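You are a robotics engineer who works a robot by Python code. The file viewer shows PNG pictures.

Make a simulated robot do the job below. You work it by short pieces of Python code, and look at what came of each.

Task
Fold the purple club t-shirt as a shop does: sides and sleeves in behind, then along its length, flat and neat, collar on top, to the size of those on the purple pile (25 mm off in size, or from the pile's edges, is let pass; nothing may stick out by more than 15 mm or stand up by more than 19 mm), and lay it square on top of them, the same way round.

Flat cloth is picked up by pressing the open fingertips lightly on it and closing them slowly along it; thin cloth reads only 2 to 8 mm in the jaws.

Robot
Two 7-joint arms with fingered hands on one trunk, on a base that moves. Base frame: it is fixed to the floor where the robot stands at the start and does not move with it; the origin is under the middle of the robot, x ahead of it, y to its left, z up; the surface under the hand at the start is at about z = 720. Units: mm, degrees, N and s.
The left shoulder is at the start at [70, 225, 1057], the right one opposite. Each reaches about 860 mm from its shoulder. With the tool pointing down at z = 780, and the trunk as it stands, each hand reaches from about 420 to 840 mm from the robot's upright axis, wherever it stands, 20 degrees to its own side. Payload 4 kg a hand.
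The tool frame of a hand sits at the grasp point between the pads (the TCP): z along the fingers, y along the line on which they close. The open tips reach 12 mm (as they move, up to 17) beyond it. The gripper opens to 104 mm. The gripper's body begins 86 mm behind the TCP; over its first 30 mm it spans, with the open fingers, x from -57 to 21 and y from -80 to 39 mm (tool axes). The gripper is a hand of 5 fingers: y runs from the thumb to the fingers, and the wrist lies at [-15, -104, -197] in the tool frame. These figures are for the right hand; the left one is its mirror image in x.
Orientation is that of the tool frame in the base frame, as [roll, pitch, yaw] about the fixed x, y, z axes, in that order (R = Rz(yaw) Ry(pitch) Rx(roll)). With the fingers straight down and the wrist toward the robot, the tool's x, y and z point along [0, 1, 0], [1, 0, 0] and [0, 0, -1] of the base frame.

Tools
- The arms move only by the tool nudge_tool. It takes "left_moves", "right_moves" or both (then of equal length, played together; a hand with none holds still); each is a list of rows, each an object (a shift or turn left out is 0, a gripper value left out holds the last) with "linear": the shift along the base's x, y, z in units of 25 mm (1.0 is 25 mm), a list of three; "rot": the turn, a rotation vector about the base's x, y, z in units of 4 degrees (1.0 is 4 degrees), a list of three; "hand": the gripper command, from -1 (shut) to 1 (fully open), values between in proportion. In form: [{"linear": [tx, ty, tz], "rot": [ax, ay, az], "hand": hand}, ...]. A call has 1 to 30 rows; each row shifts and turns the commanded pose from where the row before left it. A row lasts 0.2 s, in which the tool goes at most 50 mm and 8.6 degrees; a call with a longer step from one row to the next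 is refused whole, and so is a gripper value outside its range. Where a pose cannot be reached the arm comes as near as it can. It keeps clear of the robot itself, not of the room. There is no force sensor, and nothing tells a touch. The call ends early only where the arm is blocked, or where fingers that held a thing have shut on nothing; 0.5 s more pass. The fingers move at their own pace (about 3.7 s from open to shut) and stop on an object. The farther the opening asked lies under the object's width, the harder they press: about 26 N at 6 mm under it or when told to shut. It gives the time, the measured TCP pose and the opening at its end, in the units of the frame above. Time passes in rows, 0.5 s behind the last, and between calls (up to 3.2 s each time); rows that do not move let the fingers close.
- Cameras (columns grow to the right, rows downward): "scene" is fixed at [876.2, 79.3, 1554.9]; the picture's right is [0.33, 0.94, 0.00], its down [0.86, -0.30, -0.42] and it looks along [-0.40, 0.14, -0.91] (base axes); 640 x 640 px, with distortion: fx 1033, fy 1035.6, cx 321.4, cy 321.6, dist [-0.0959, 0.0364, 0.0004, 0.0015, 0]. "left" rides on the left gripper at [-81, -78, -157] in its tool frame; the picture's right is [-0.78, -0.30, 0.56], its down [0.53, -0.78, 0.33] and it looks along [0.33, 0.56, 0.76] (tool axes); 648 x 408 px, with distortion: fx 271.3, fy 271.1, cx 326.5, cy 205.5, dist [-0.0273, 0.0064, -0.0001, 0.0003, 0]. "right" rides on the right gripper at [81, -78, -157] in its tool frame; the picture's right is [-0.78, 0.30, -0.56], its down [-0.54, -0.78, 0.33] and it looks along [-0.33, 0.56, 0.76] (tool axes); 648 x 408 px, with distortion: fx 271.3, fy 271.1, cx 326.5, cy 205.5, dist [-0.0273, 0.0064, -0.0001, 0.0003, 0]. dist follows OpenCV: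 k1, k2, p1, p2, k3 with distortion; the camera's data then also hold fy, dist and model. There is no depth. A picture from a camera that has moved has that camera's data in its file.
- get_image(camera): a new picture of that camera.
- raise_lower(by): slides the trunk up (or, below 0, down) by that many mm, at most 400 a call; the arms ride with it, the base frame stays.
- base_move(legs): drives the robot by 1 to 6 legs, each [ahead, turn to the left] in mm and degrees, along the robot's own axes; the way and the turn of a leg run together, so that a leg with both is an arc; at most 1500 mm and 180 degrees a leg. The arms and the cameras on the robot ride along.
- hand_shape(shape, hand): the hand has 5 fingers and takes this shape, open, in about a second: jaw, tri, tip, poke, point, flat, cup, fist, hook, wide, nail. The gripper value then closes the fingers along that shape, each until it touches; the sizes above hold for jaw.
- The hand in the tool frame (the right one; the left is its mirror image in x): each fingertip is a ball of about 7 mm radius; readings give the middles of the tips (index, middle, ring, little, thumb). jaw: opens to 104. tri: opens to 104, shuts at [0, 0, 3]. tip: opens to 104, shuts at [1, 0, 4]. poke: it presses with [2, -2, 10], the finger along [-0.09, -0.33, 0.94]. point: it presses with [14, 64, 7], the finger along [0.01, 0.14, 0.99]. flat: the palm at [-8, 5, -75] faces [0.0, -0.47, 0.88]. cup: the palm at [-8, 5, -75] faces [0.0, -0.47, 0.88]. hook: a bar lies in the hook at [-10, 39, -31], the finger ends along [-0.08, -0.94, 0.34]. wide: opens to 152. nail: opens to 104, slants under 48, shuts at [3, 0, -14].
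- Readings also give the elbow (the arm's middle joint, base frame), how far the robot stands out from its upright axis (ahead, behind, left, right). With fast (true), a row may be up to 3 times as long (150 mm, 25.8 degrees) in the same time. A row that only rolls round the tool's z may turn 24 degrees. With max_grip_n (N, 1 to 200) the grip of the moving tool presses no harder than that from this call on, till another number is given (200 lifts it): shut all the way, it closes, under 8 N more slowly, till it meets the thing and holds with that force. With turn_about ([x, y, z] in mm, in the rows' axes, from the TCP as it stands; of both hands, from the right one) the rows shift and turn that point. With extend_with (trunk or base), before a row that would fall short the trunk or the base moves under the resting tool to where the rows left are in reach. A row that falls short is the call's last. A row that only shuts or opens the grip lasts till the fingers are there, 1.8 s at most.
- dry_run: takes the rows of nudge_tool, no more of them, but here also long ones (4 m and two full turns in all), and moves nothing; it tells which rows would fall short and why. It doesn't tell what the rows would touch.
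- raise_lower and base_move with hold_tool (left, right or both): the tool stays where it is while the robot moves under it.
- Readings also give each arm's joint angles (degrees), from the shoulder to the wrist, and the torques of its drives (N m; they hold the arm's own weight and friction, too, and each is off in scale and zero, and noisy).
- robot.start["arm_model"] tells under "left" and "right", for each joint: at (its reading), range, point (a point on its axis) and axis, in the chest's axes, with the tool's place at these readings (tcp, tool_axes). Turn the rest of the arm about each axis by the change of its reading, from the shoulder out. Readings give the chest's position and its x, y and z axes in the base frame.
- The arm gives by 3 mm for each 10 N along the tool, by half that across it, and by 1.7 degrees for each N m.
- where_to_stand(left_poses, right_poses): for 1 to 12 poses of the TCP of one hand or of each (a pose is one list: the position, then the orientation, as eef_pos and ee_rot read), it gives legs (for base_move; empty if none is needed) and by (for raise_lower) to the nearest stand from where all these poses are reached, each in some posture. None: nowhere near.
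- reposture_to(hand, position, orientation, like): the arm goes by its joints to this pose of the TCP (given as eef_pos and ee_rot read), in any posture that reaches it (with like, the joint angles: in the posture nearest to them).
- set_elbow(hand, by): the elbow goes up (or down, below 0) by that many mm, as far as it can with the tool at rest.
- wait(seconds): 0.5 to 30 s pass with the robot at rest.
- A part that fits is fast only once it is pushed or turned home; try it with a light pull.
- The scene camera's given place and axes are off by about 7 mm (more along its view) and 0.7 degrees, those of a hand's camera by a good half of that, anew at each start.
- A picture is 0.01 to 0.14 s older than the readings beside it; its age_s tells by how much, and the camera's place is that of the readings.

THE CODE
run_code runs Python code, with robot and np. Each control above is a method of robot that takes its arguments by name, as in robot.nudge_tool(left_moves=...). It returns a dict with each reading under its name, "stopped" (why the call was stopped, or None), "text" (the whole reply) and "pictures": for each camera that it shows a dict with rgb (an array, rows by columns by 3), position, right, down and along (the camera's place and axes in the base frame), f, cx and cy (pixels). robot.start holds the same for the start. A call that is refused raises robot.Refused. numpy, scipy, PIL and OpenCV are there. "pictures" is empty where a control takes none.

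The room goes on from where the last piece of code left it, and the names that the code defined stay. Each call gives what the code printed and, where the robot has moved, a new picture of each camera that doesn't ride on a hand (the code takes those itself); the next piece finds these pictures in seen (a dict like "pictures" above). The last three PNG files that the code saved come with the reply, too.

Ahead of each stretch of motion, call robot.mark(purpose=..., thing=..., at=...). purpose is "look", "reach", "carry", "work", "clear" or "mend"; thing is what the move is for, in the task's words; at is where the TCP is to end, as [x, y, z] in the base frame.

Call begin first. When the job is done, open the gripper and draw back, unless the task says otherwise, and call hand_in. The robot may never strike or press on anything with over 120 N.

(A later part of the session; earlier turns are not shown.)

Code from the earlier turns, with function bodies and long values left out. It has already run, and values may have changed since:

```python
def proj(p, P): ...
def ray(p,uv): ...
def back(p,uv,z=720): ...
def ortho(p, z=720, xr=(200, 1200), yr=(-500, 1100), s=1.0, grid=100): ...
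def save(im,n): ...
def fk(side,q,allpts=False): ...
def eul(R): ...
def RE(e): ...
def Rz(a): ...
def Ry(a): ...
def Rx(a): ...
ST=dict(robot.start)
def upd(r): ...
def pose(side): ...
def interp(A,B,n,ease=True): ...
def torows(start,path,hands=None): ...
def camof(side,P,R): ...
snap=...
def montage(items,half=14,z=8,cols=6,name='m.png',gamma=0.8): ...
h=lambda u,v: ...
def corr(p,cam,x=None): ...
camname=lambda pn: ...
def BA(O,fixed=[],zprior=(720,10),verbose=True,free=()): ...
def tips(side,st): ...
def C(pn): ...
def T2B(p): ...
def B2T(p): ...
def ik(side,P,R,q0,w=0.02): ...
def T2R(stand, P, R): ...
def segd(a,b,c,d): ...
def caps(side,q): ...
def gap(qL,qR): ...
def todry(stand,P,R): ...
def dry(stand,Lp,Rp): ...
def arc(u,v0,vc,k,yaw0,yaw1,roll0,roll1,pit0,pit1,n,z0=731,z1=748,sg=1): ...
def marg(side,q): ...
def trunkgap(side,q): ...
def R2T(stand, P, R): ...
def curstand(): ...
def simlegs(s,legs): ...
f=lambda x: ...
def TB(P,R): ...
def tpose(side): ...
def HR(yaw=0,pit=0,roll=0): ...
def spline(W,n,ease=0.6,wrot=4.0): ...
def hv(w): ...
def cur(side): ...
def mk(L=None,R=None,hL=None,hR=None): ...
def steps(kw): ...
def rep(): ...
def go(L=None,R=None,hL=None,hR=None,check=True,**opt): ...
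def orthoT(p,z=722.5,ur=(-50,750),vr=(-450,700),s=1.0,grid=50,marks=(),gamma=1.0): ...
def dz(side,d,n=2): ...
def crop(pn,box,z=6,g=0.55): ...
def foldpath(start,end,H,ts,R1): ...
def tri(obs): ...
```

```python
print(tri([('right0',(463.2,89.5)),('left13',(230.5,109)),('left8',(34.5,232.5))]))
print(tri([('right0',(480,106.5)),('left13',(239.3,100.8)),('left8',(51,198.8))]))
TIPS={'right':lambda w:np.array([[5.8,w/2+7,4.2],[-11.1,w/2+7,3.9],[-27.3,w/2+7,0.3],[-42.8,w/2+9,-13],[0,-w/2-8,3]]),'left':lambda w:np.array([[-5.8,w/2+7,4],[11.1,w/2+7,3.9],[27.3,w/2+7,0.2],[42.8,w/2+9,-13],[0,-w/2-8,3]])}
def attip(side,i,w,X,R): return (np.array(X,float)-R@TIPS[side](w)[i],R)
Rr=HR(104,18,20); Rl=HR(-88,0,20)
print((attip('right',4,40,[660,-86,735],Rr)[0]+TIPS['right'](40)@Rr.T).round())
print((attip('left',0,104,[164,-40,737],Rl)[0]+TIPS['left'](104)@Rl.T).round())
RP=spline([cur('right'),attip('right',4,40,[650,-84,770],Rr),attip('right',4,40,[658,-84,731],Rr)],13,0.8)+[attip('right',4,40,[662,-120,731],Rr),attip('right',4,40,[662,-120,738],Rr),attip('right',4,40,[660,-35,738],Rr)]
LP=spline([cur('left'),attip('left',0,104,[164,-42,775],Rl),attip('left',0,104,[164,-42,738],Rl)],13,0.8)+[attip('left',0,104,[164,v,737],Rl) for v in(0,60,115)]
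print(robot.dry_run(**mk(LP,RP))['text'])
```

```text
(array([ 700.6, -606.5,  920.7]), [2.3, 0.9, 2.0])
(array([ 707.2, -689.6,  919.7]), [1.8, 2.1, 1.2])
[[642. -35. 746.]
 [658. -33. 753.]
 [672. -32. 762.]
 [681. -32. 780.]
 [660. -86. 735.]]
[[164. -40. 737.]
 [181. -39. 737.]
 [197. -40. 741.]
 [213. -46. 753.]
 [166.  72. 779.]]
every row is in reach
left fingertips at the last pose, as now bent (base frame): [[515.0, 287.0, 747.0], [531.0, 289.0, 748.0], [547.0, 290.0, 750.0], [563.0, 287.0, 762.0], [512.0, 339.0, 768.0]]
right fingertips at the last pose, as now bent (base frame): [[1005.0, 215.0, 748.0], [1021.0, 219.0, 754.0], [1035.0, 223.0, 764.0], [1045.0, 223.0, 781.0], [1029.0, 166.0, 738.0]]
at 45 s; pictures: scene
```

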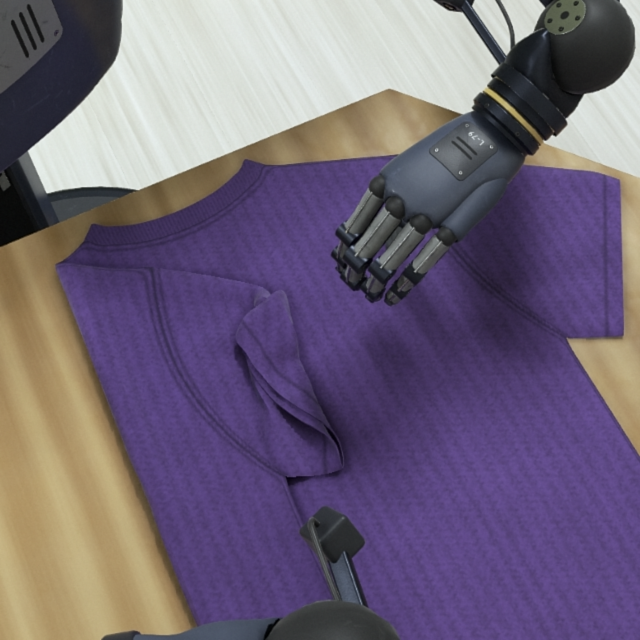

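```python
RP=spline([cur('right'),attip('right',4,40,[650,-86,772],Rr),attip('right',4,40,[657,-87,729.5],Rr)],14,0.8)
LP=spline([cur('left'),attip('left',0,70,[162,-30,778],HR(-86,0,12)),attip('left',0,104,[162,-34,739],Rl)],14,0.8)
robot.mark(purpose='mend',thing='smooth the turned-back sleeve and hem corner of the purple t-shirt',at=T2B(RP[-1][0]).tolist())
r=go(LP,RP,1,None)
p=snap('right','right12'); p=snap('left','left14')
```

```text
{'left_moves': (np.float64(15.0), np.float64(4.9), 14), 'right_moves': (np.float64(16.6), np.float64(5.2), 14)}
left [166.   20.  762.4] err [ 0.3 -0.2 -0.6] [-0.2 -0.  -0.1] w 103.0 q [64.4, 33.0, -78.7, 126.6, 76.2, -83.6, -20.1] tq [9.75, -0.12, 4.54, 1.99, 0.01, 0.47, 0.08] elb [ 47. 330. 936.]
   tips [[161.6, -31.7, 740.0], [179.1, -34.0, 738.7], [196.3, -34.5, 742.8], [210.9, -38.5, 761.8], [163.9, 76.1, 780.5]]
right [649.3 -62.4 741.4] err [-0.4 -0.7  1.9] [ 0.  -0.1 -0.1] w 38.5 q [66.9, 23.1, -57.8, 30.8, 114.8, -58.9, -103.0] tq [18.24, 1.33, 2.24, 2.6, 0.23, 0.32, 0.04] elb [ 341. -336.  945.]
   tips [[638.9, -36.1, 742.6], [654.5, -34.3, 749.1], [668.4, -32.4, 759.1], [678.6, -34.2, 775.3], [657.5, -85.9, 732.5]]
t 48.4 stand [-117.5 -152.2   21.7 1056.5] stopped None
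at 48 s; pictures: scene, right.png, left.png
```

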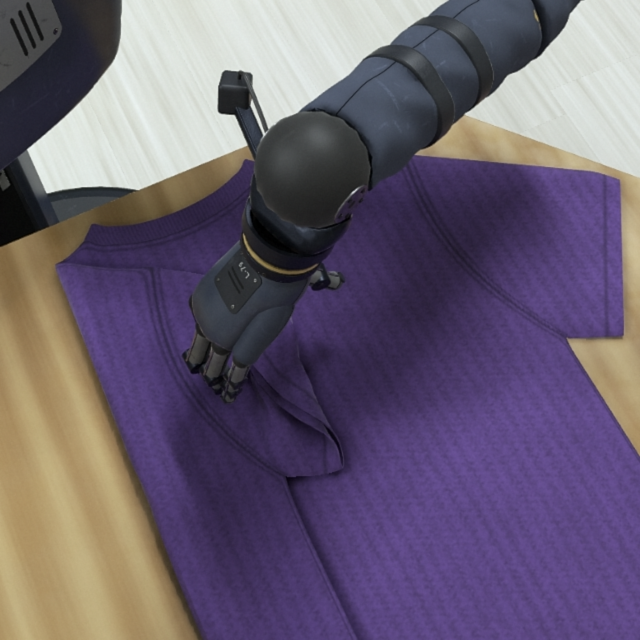

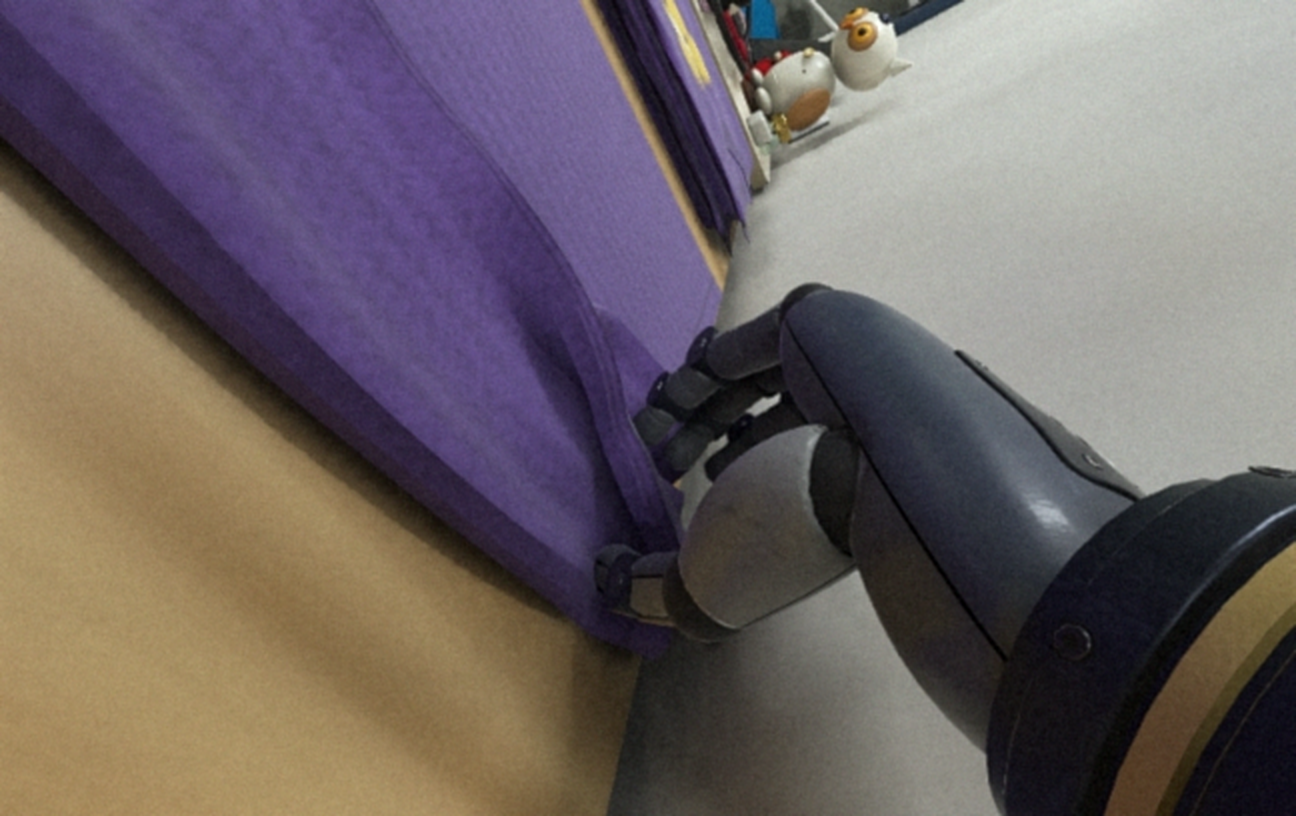

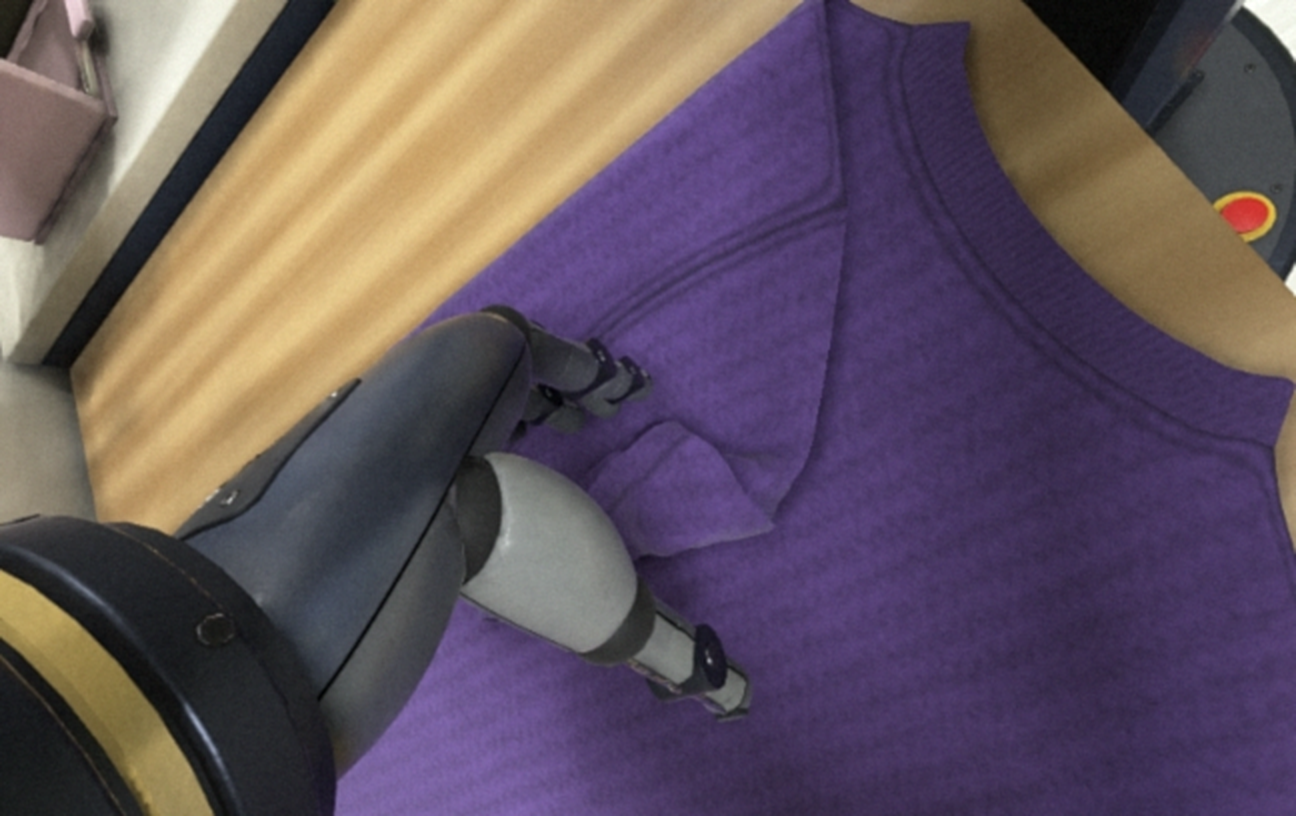

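```python
RP=spline([cur('right'),attip('right',4,40,[662,-117,730],Rr)],9,0.5)
LP=spline([cur('left'),attip('left',0,104,[160,-15,736],Rl),attip('left',0,104,[160,38,736],Rl)],9,0.3)
robot.mark(purpose='mend',thing='smooth the turned-back sleeve and hem corner of the purple t-shirt',at=T2B(RP[-1][0]).tolist())
r=go(LP,RP)
p=snap('right','right13'); p=snap('left','left15')
```

```text
{'left_moves': (np.float64(9.4), np.float64(0.0), 9), 'right_moves': (np.float64(4.3), np.float64(0.0), 9)}
left [163.5  92.9 760.2] err [-0.2  0.7  0.2] [-0.3 -0.1 -0.3] w 103.0 q [63.5, 45.9, -75.7, 126.8, 81.0, -81.5, -32.7] tq [9.28, 1.57, 4.18, 1.26, 0.04, 0.27, 0.11] elb [-13. 370. 952.]
   tips [[158.9, 41.1, 737.9], [176.4, 38.9, 736.6], [193.6, 38.3, 740.7], [208.1, 34.3, 759.8], [161.5, 149.0, 778.2]]
right [654.  -90.5 741.7] err [-0.6  1.2  1.7] [ 0.  -0.1  0.1] w 40.3 q [66.4, 25.5, -56.2, 30.6, 115.1, -61.4, -105.0] tq [17.35, 2.92, 2.75, 1.75, 0.06, 0.1, 0.08] elb [ 341. -351.  944.]
   tips [[643.6, -64.2, 742.9], [659.2, -62.3, 749.4], [673.1, -60.4, 759.4], [683.3, -62.2, 775.6], [662.2, -116.0, 731.6]]
t 50.6 stand [-117.5 -152.2   21.7 1056.4] stopped None
at 51 s; pictures: scene, right.png, left.png
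```

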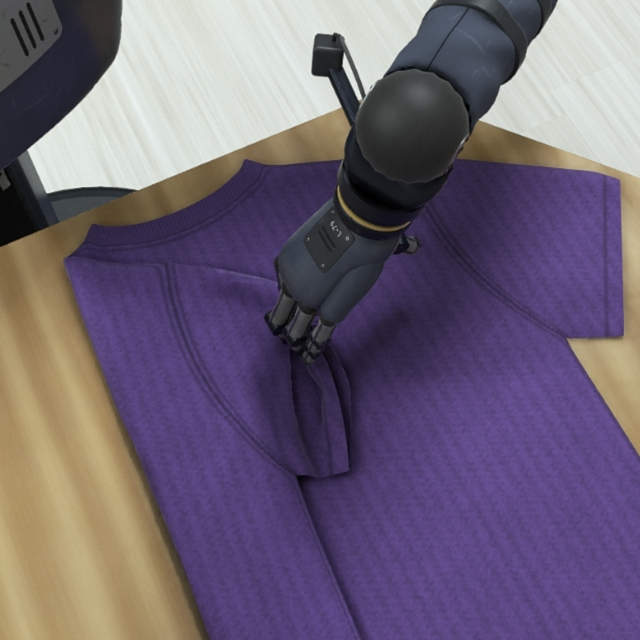

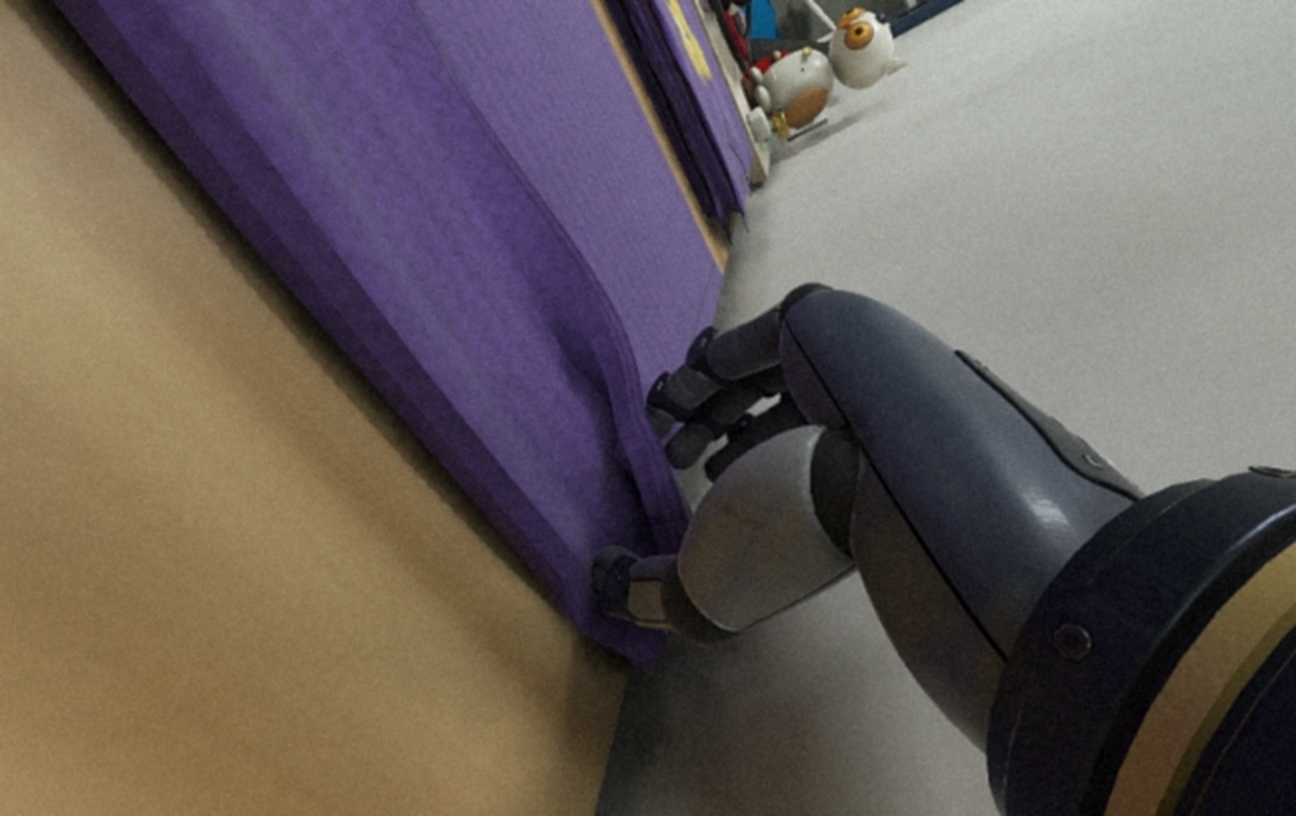

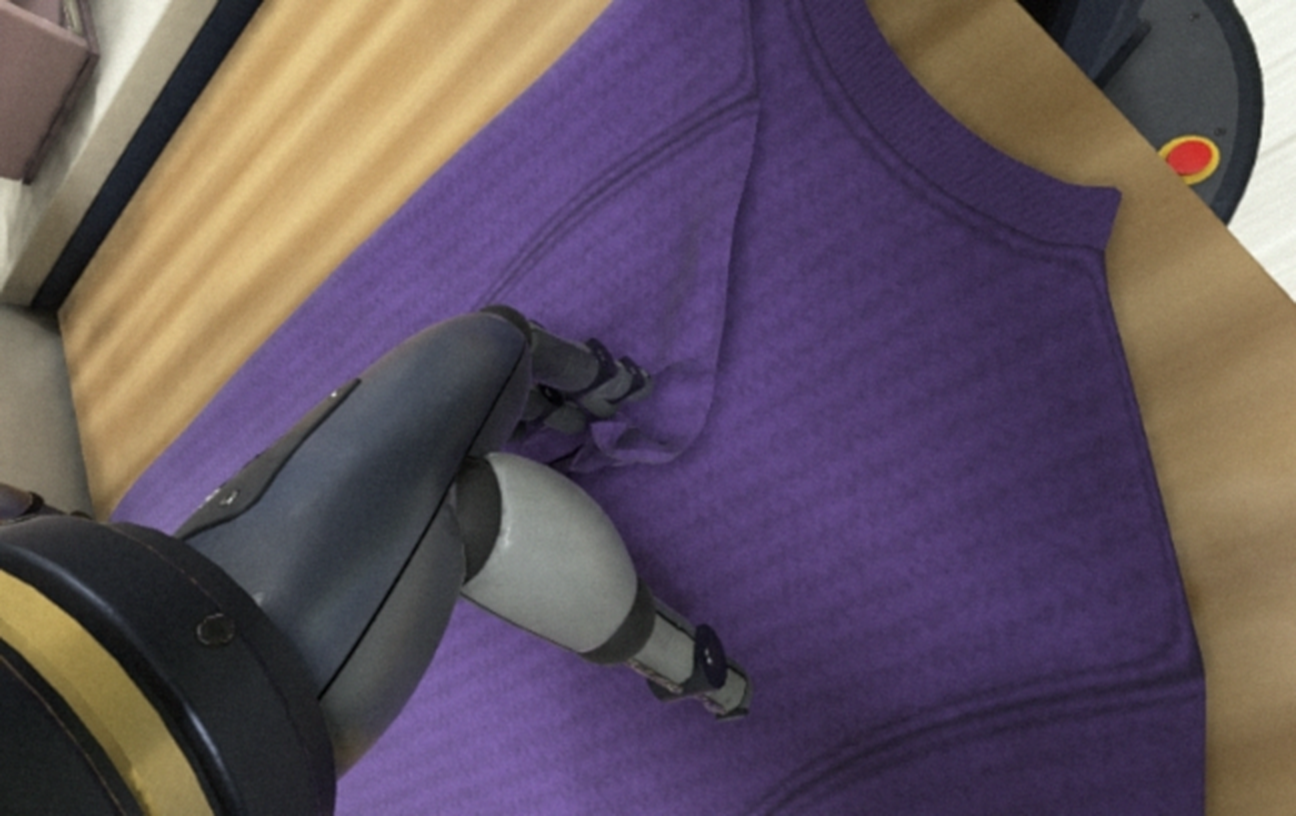

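```python
p=snap('scene','scene6',False)
save(np.hstack([crop('scene6',(220,260,400,500),4,0.55),crop('left15',(240,140,360,300),6,0.55)]),'o1.png')
a=orthoT(C('scene6'),z=728,ur=(-50,450),vr=(-250,150),s=1.6,gamma=0.7)
b=orthoT(C('right13'),z=724,ur=(220,720),vr=(-250,150),s=1.6,gamma=0.7)
save(np.hstack([a,b]),'o2.png')
```

```text
at 51 s; pictures: o1.png, o2.png
```

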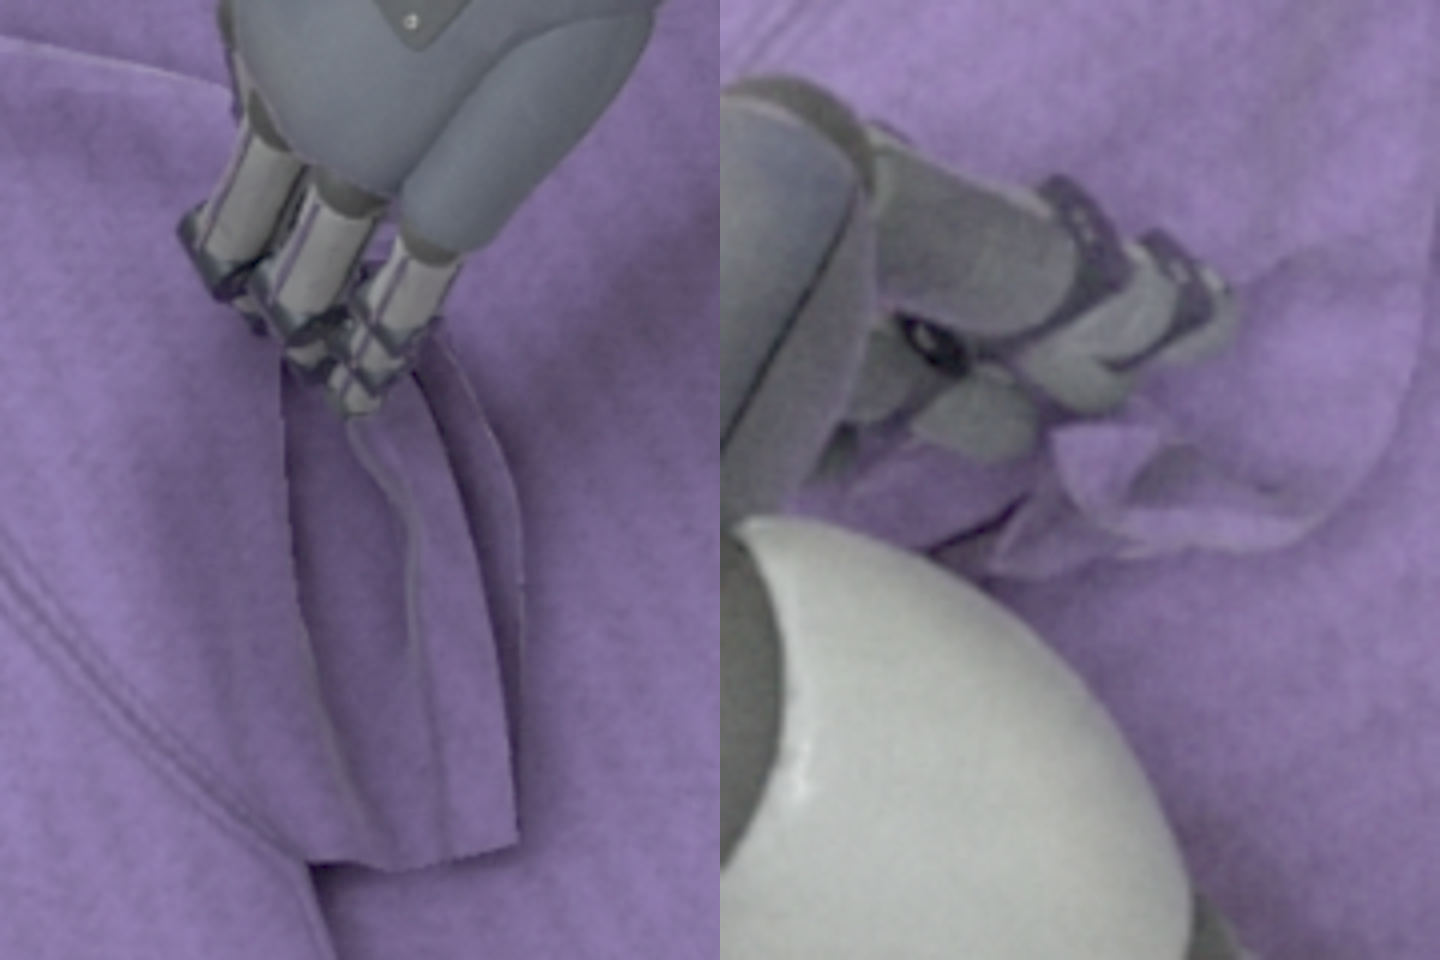

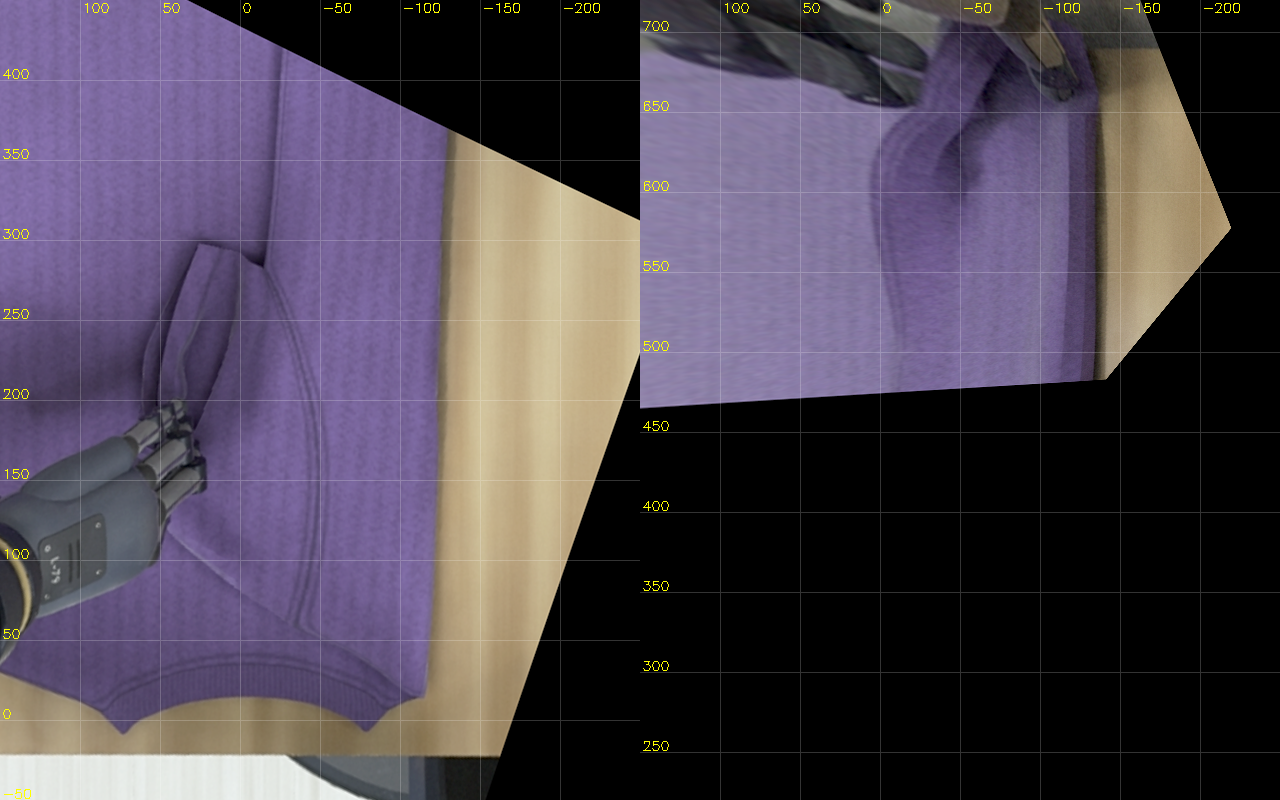

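```python
a=attip('right',4,40,[662,-117,739],Rr)
RP=spline([cur('right'),a],2,0)+spline([a,attip('right',4,40,[660,-85,740],Rr),attip('right',4,40,[655,-42,745],HR(102,20,14)),(np.array([590,-5,830.]),HR(85,20,0))],14,0.5)
PL,RL=cur('left')
LP=spline([(PL,RL),(PL+[0,-2,30],RL),(np.array([165,95,812.]),HR(-88,5,0))],10,0.6)
robot.mark(purpose='mend',thing='smooth the turned-back sleeve and hem corner of the purple t-shirt',at=T2B(RP[-1][0]).tolist())
r=go(LP,RP,[None,None,None,hv(34)],None)
p=snap('right','right14'); p=snap('left','left16'); p=snap('scene','scene7',False)
save(np.hstack([crop('scene7',(220,260,400,500),4,0.55),crop('left16',(270,140,450,380),4,0.55)]),'o1.png')
```

```text
{'left_moves': (np.float64(10.8), np.float64(3.7), 16), 'right_moves': (np.float64(17.8), np.float64(2.9), 16)}
left [165.2  95.3 811.2] err [ 0.2  0.3 -0.8] [0.2 0.1 0.1] w 35.8 q [59.9, 58.1, -64.9, 127.1, 100.8, -69.4, -49.2] tq [8.33, 3.17, 4.63, 1.28, 0.34, 0.61, 0.1] elb [-78. 395. 968.]
   tips [[160.2, 70.7, 807.4], [177.2, 72.0, 808.6], [193.1, 71.0, 813.9], [206.3, 70.6, 826.8], [164.4, 120.3, 808.6]]
right [590.2  -5.9 828.6] err [ 0.2 -0.9 -1.4] [ 0.  -0.4  0.2] w 38.9 q [82.9, 30.9, -84.8, 70.0, 84.8, -46.2, -32.0] tq [20.24, -0.29, 7.39, -0.01, 0.07, 0.9, 0.02] elb [ 357. -371. 1022.]
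   tips [[588.3, 21.9, 823.5], [604.0, 20.3, 829.6], [618.3, 20.1, 839.2], [628.4, 19.0, 855.7], [589.7, -34.2, 824.8]]
t 54.3 stand [-117.5 -152.2   21.7 1056.2] stopped None
at 54 s; pictures: scene, right.png, left.png, o1.png
```

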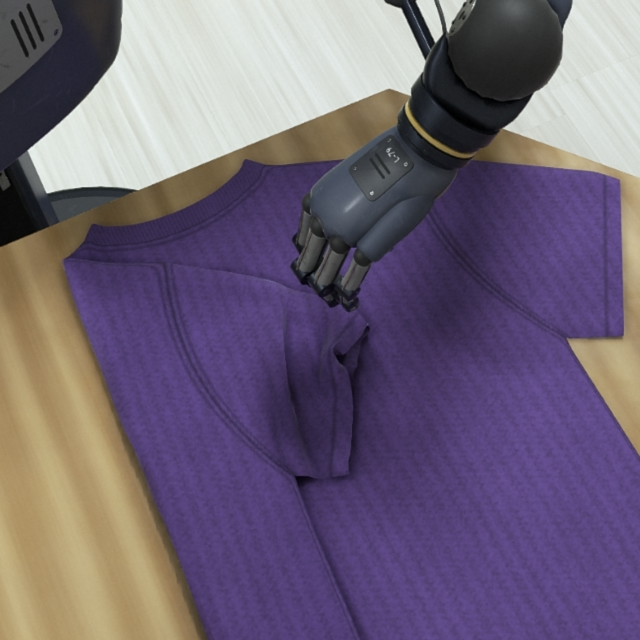

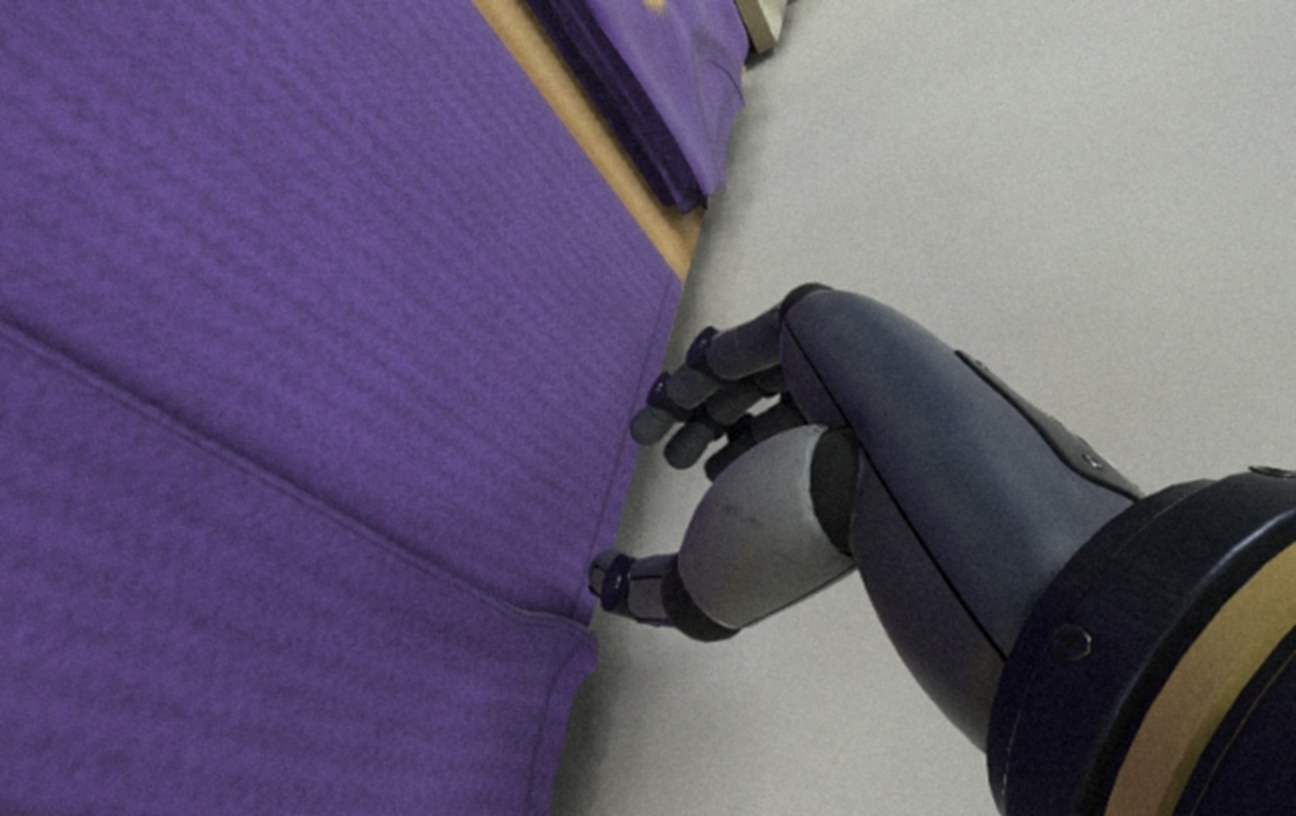

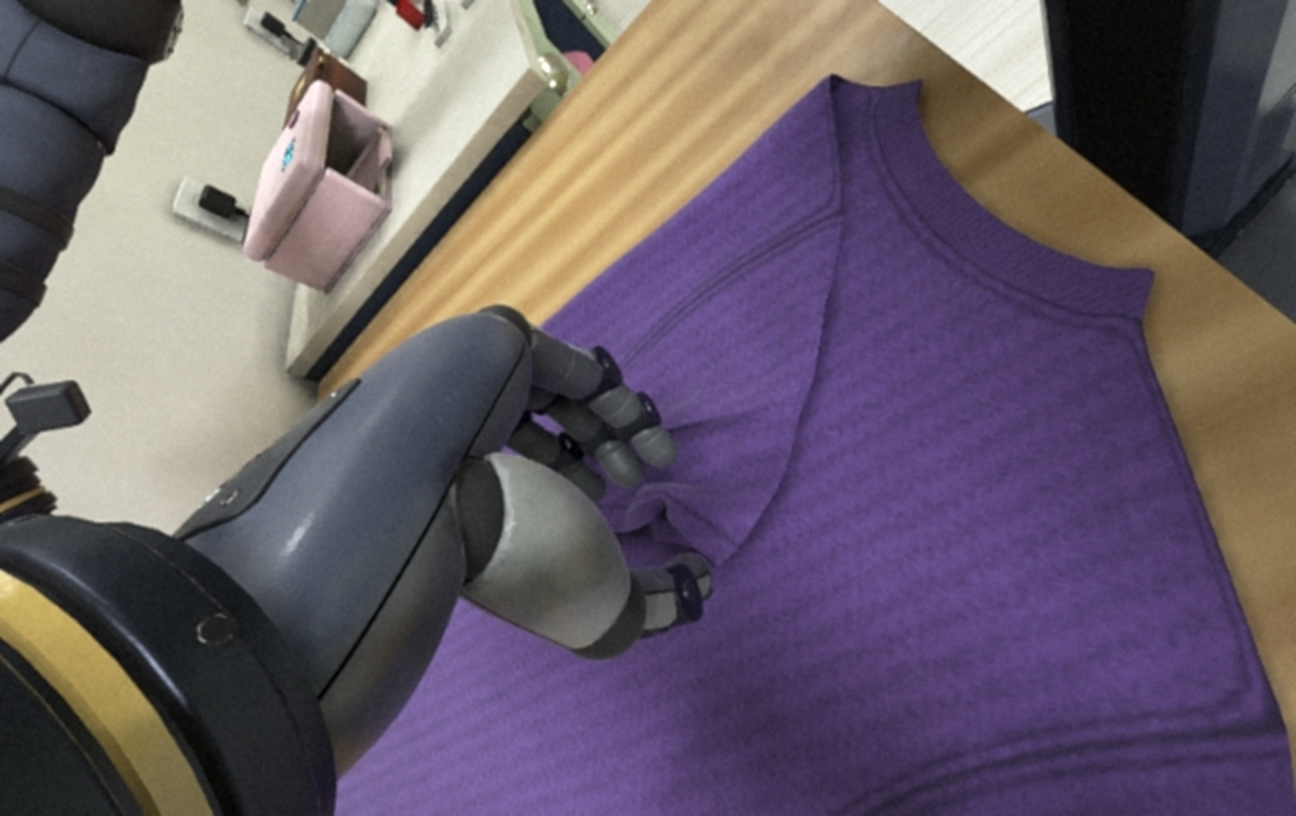

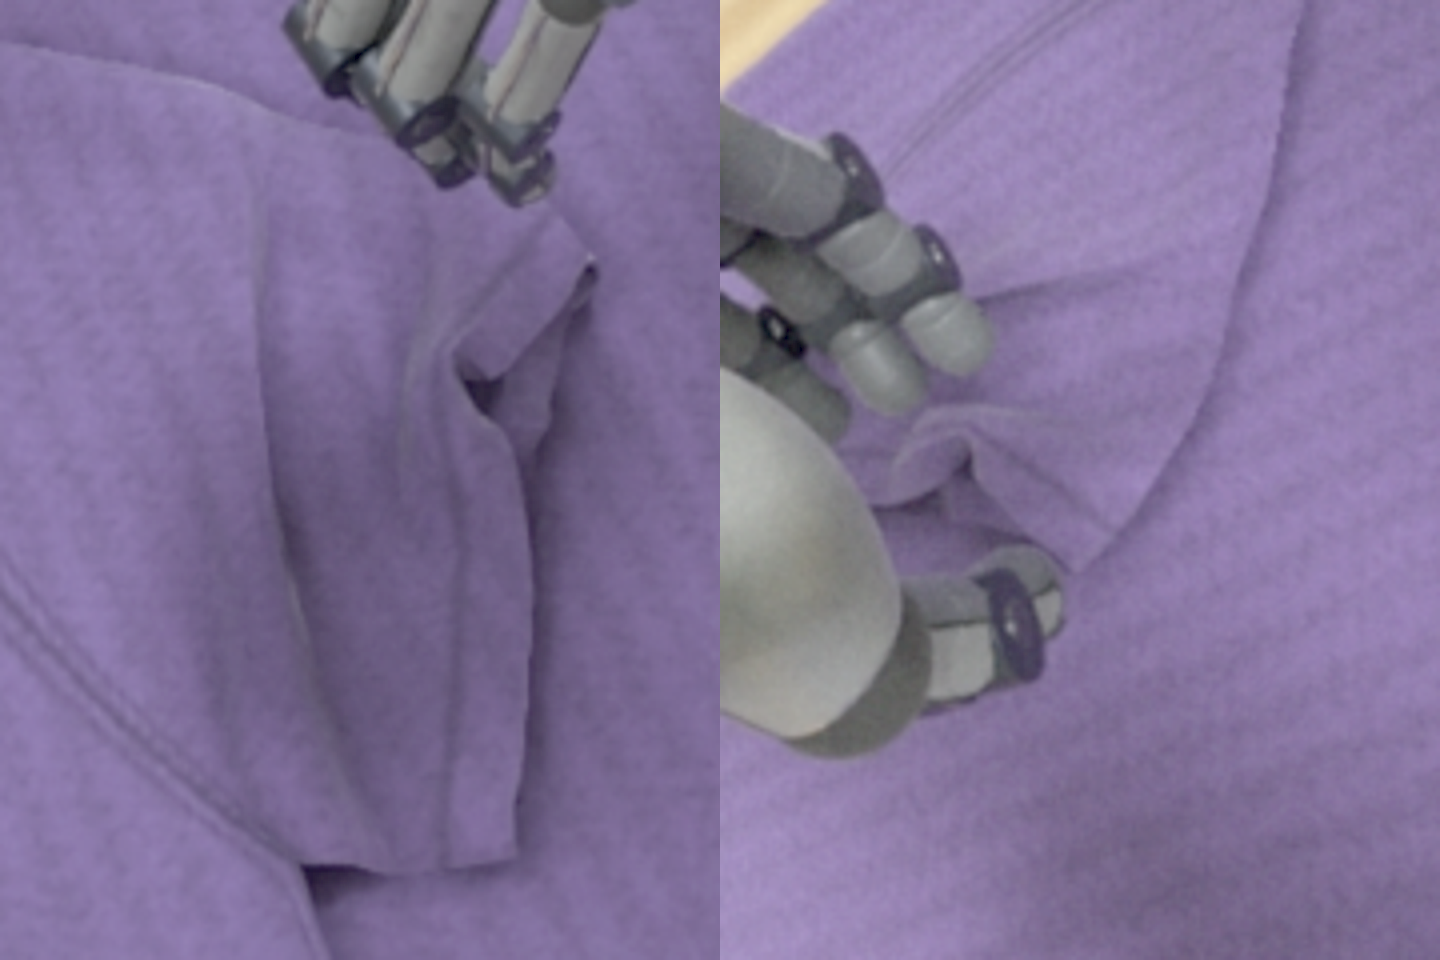

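```python
print('bump',tri([('scene7',(333.8,348.8)),('left16',(331.3,248.8))]))
print('tip',tri([('scene7',(368,325.5)),('left16',(358.8,282.5))]))
print('crease end',tri([('scene7',(64.5,259)),('left16',h(834,74))]))
print('ctR',tri([('scene7',(92,223.5)),('left16',h(920,79))]),'ctL',tri([('scene7',(245,158.5)),('left16',h(1153,268))]))
a=orthoT(C('scene7'),z=728,ur=(-50,450),vr=(-200,250),s=1.6,gamma=0.7)
b=orthoT(C('right14'),z=724,ur=(220,720),vr=(-150,300),s=1.6,gamma=0.7)
save(np.hstack([a,b]),'o2.png')
```

```text
bump (array([204.5,  58.7, 745.9]), [0.1, 0.1])
tip (array([193.8,  97.6, 733.2]), [0.8, 0.8])
crease end (array([  20.4, -113.6,  735.9]), [0.1, 0.1])
ctR (array([ -8.2, -78.5, 725.1]), [0.8, 0.8]) ctL (array([-10.5,  74.3, 725.2]), [0.1, 0.1])
at 54 s; pictures: o2.png
```

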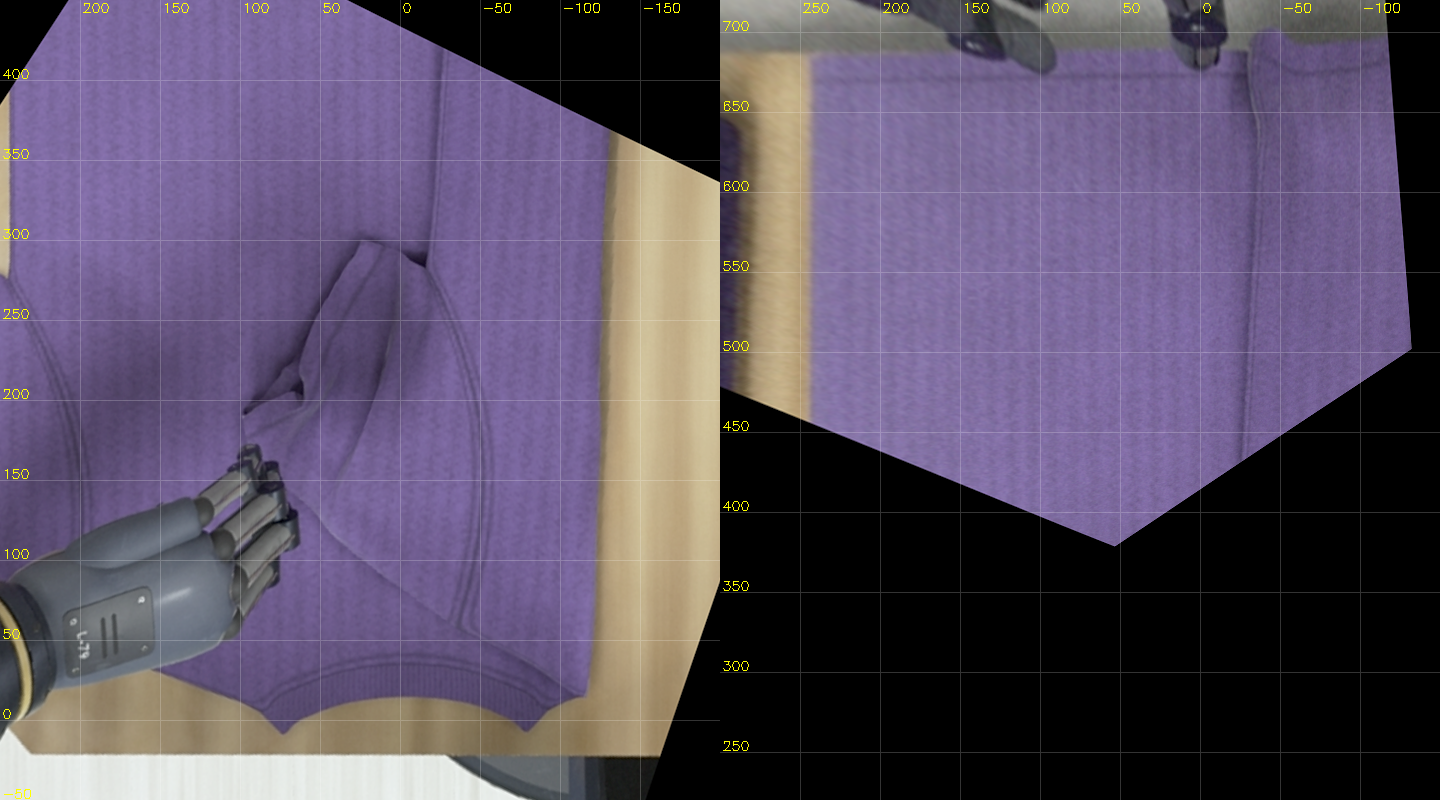

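```python
gL=(np.array([187,91,737.8]),HR(-88,5,-1.5))
robot.mark(purpose='mend',thing='draw the right sleeve of the purple t-shirt flat',at=T2B(gL[0]).tolist())
LP=spline([cur('left'),(gL[0]+[0,0,30],gL[1]),gL],8,0.9)
r=go(LP)
p=snap('left','left17')
```

```text
{'left_moves': (np.float64(14.4), np.float64(0.4), 8)}
left [187.8  91.1 736.9] err [ 0.8  0.1 -0.9] [ 0.1 -0.1 -0.3] w 35.8 q [52.2, 53.7, -68.7, 118.6, 94.9, -63.8, -57.5] tq [8.24, 3.37, 4.53, 2.26, 0.41, 0.54, 0.07] elb [-71. 381. 933.]
   tips [[182.6, 66.5, 733.8], [199.6, 67.6, 735.0], [215.5, 66.7, 740.4], [228.7, 66.6, 753.3], [187.1, 116.0, 733.6]]
right [590.   -5.4 828.2] err [ 0.  -0.4 -1.8] [ 0.1 -0.3  0.3] w 38.9 q [82.8, 30.9, -84.8, 69.9, 84.9, -46.2, -32.2] tq [19.89, 0.19, 7.1, 0.6, 0.01, 0.83, 0.0] elb [ 357. -371. 1021.]
   tips [[588.1, 22.4, 823.1], [603.8, 20.8, 829.2], [618.2, 20.7, 838.8], [628.3, 19.6, 855.2], [589.6, -33.7, 824.4]]
t 56.2 stand [-117.5 -152.2   21.7 1056.2] stopped None
at 56 s; pictures: scene, left.png
```

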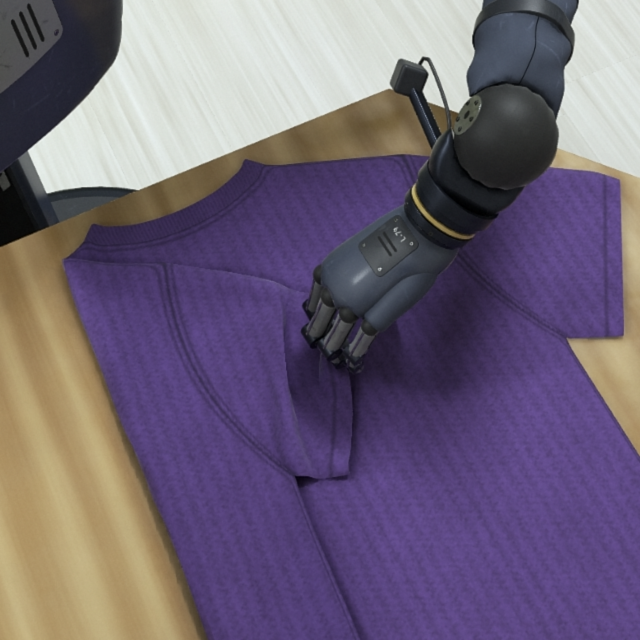

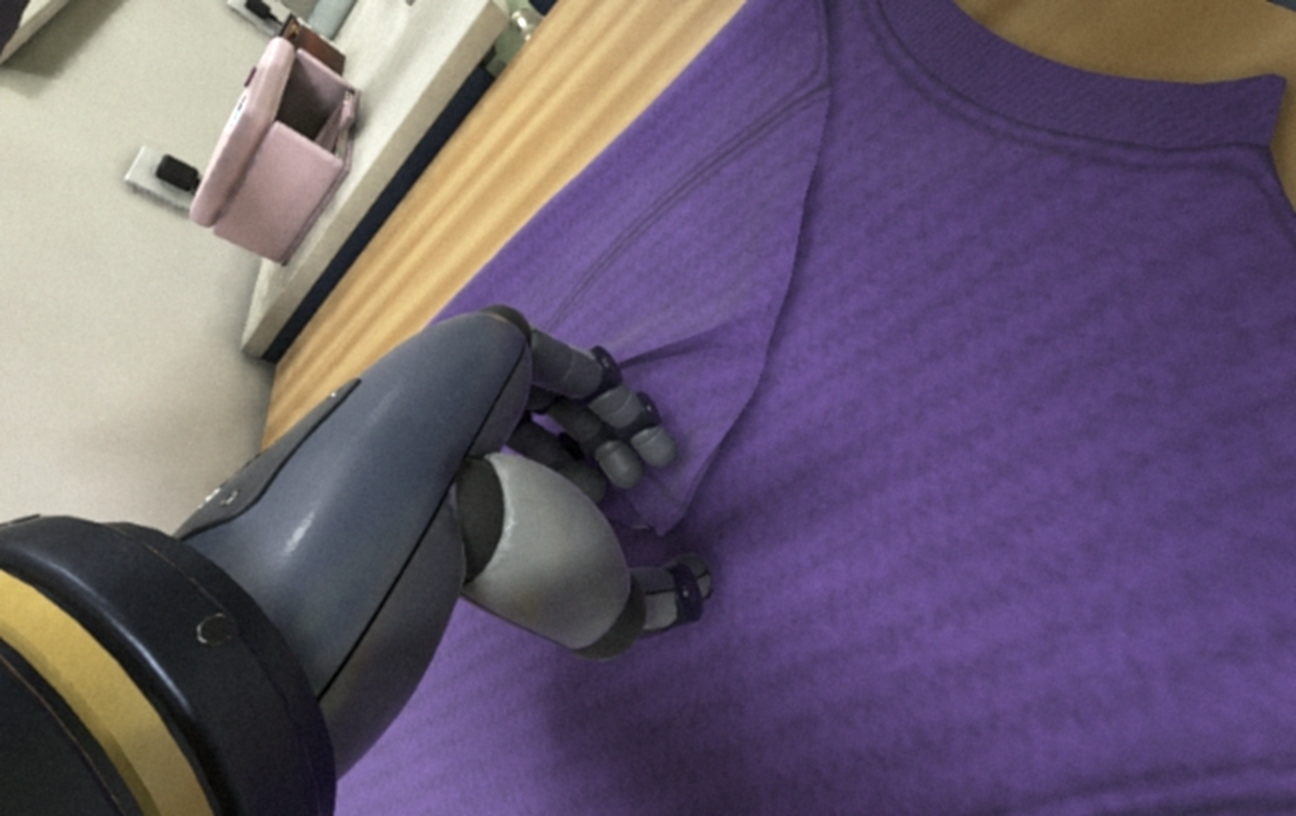

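```python
LP=dz('left',[0,-3,-1.5],1)
P0=LP[-1]; LP+=spline([P0,(P0[0]+[0,-12,0],P0[1])],5,0); LP+=[LP[-1]]*4
r=go(LP,None,-1)
print(ST['left_fingertips'])
p=snap('left','left18')
save(crop('left18',(270,180,390,330)),'o1.png')
```

```text
{'left_moves': (np.float64(3.4), np.float64(0.0), 10)}
left [187.1  76.3 736.3] err [0.1 0.3 0. ] [ 0.1 -0.1 -0.3] w 0.0 q [52.2, 52.0, -69.3, 119.7, 92.7, -63.3, -54.5] tq [8.54, 3.7, 4.05, 2.42, 0.38, 0.38, 0.08] elb [-63. 377. 928.]
   tips [[179.7, 70.9, 731.1], [196.7, 76.9, 733.0], [215.4, 77.0, 738.6], [228.3, 76.4, 752.2], [186.0, 83.5, 732.4]]
right [590.   -5.5 828.2] err [ 0.  -0.5 -1.8] [ 0.1 -0.3  0.2] w 38.9 q [82.8, 30.9, -84.8, 69.9, 84.9, -46.2, -32.2] tq [20.36, 0.38, 7.31, 0.45, 0.0, 0.93, 0.02] elb [ 357. -371. 1021.]
   tips [[588.1, 22.3, 823.1], [603.9, 20.7, 829.2], [618.2, 20.5, 838.8], [628.3, 19.4, 855.2], [589.5, -33.8, 824.4]]
t 58.7 stand [-117.5 -152.2   21.7 1056.2] stopped None
[[-8.0, 5.0, 4.7], [9.3, -0.4, 4.1], [28.4, 0.2, 0.2], [42.4, 1.6, -12.2], [-1.2, -7.3, 3.6]]
at 59 s; pictures: scene, left.png, o1.png
```

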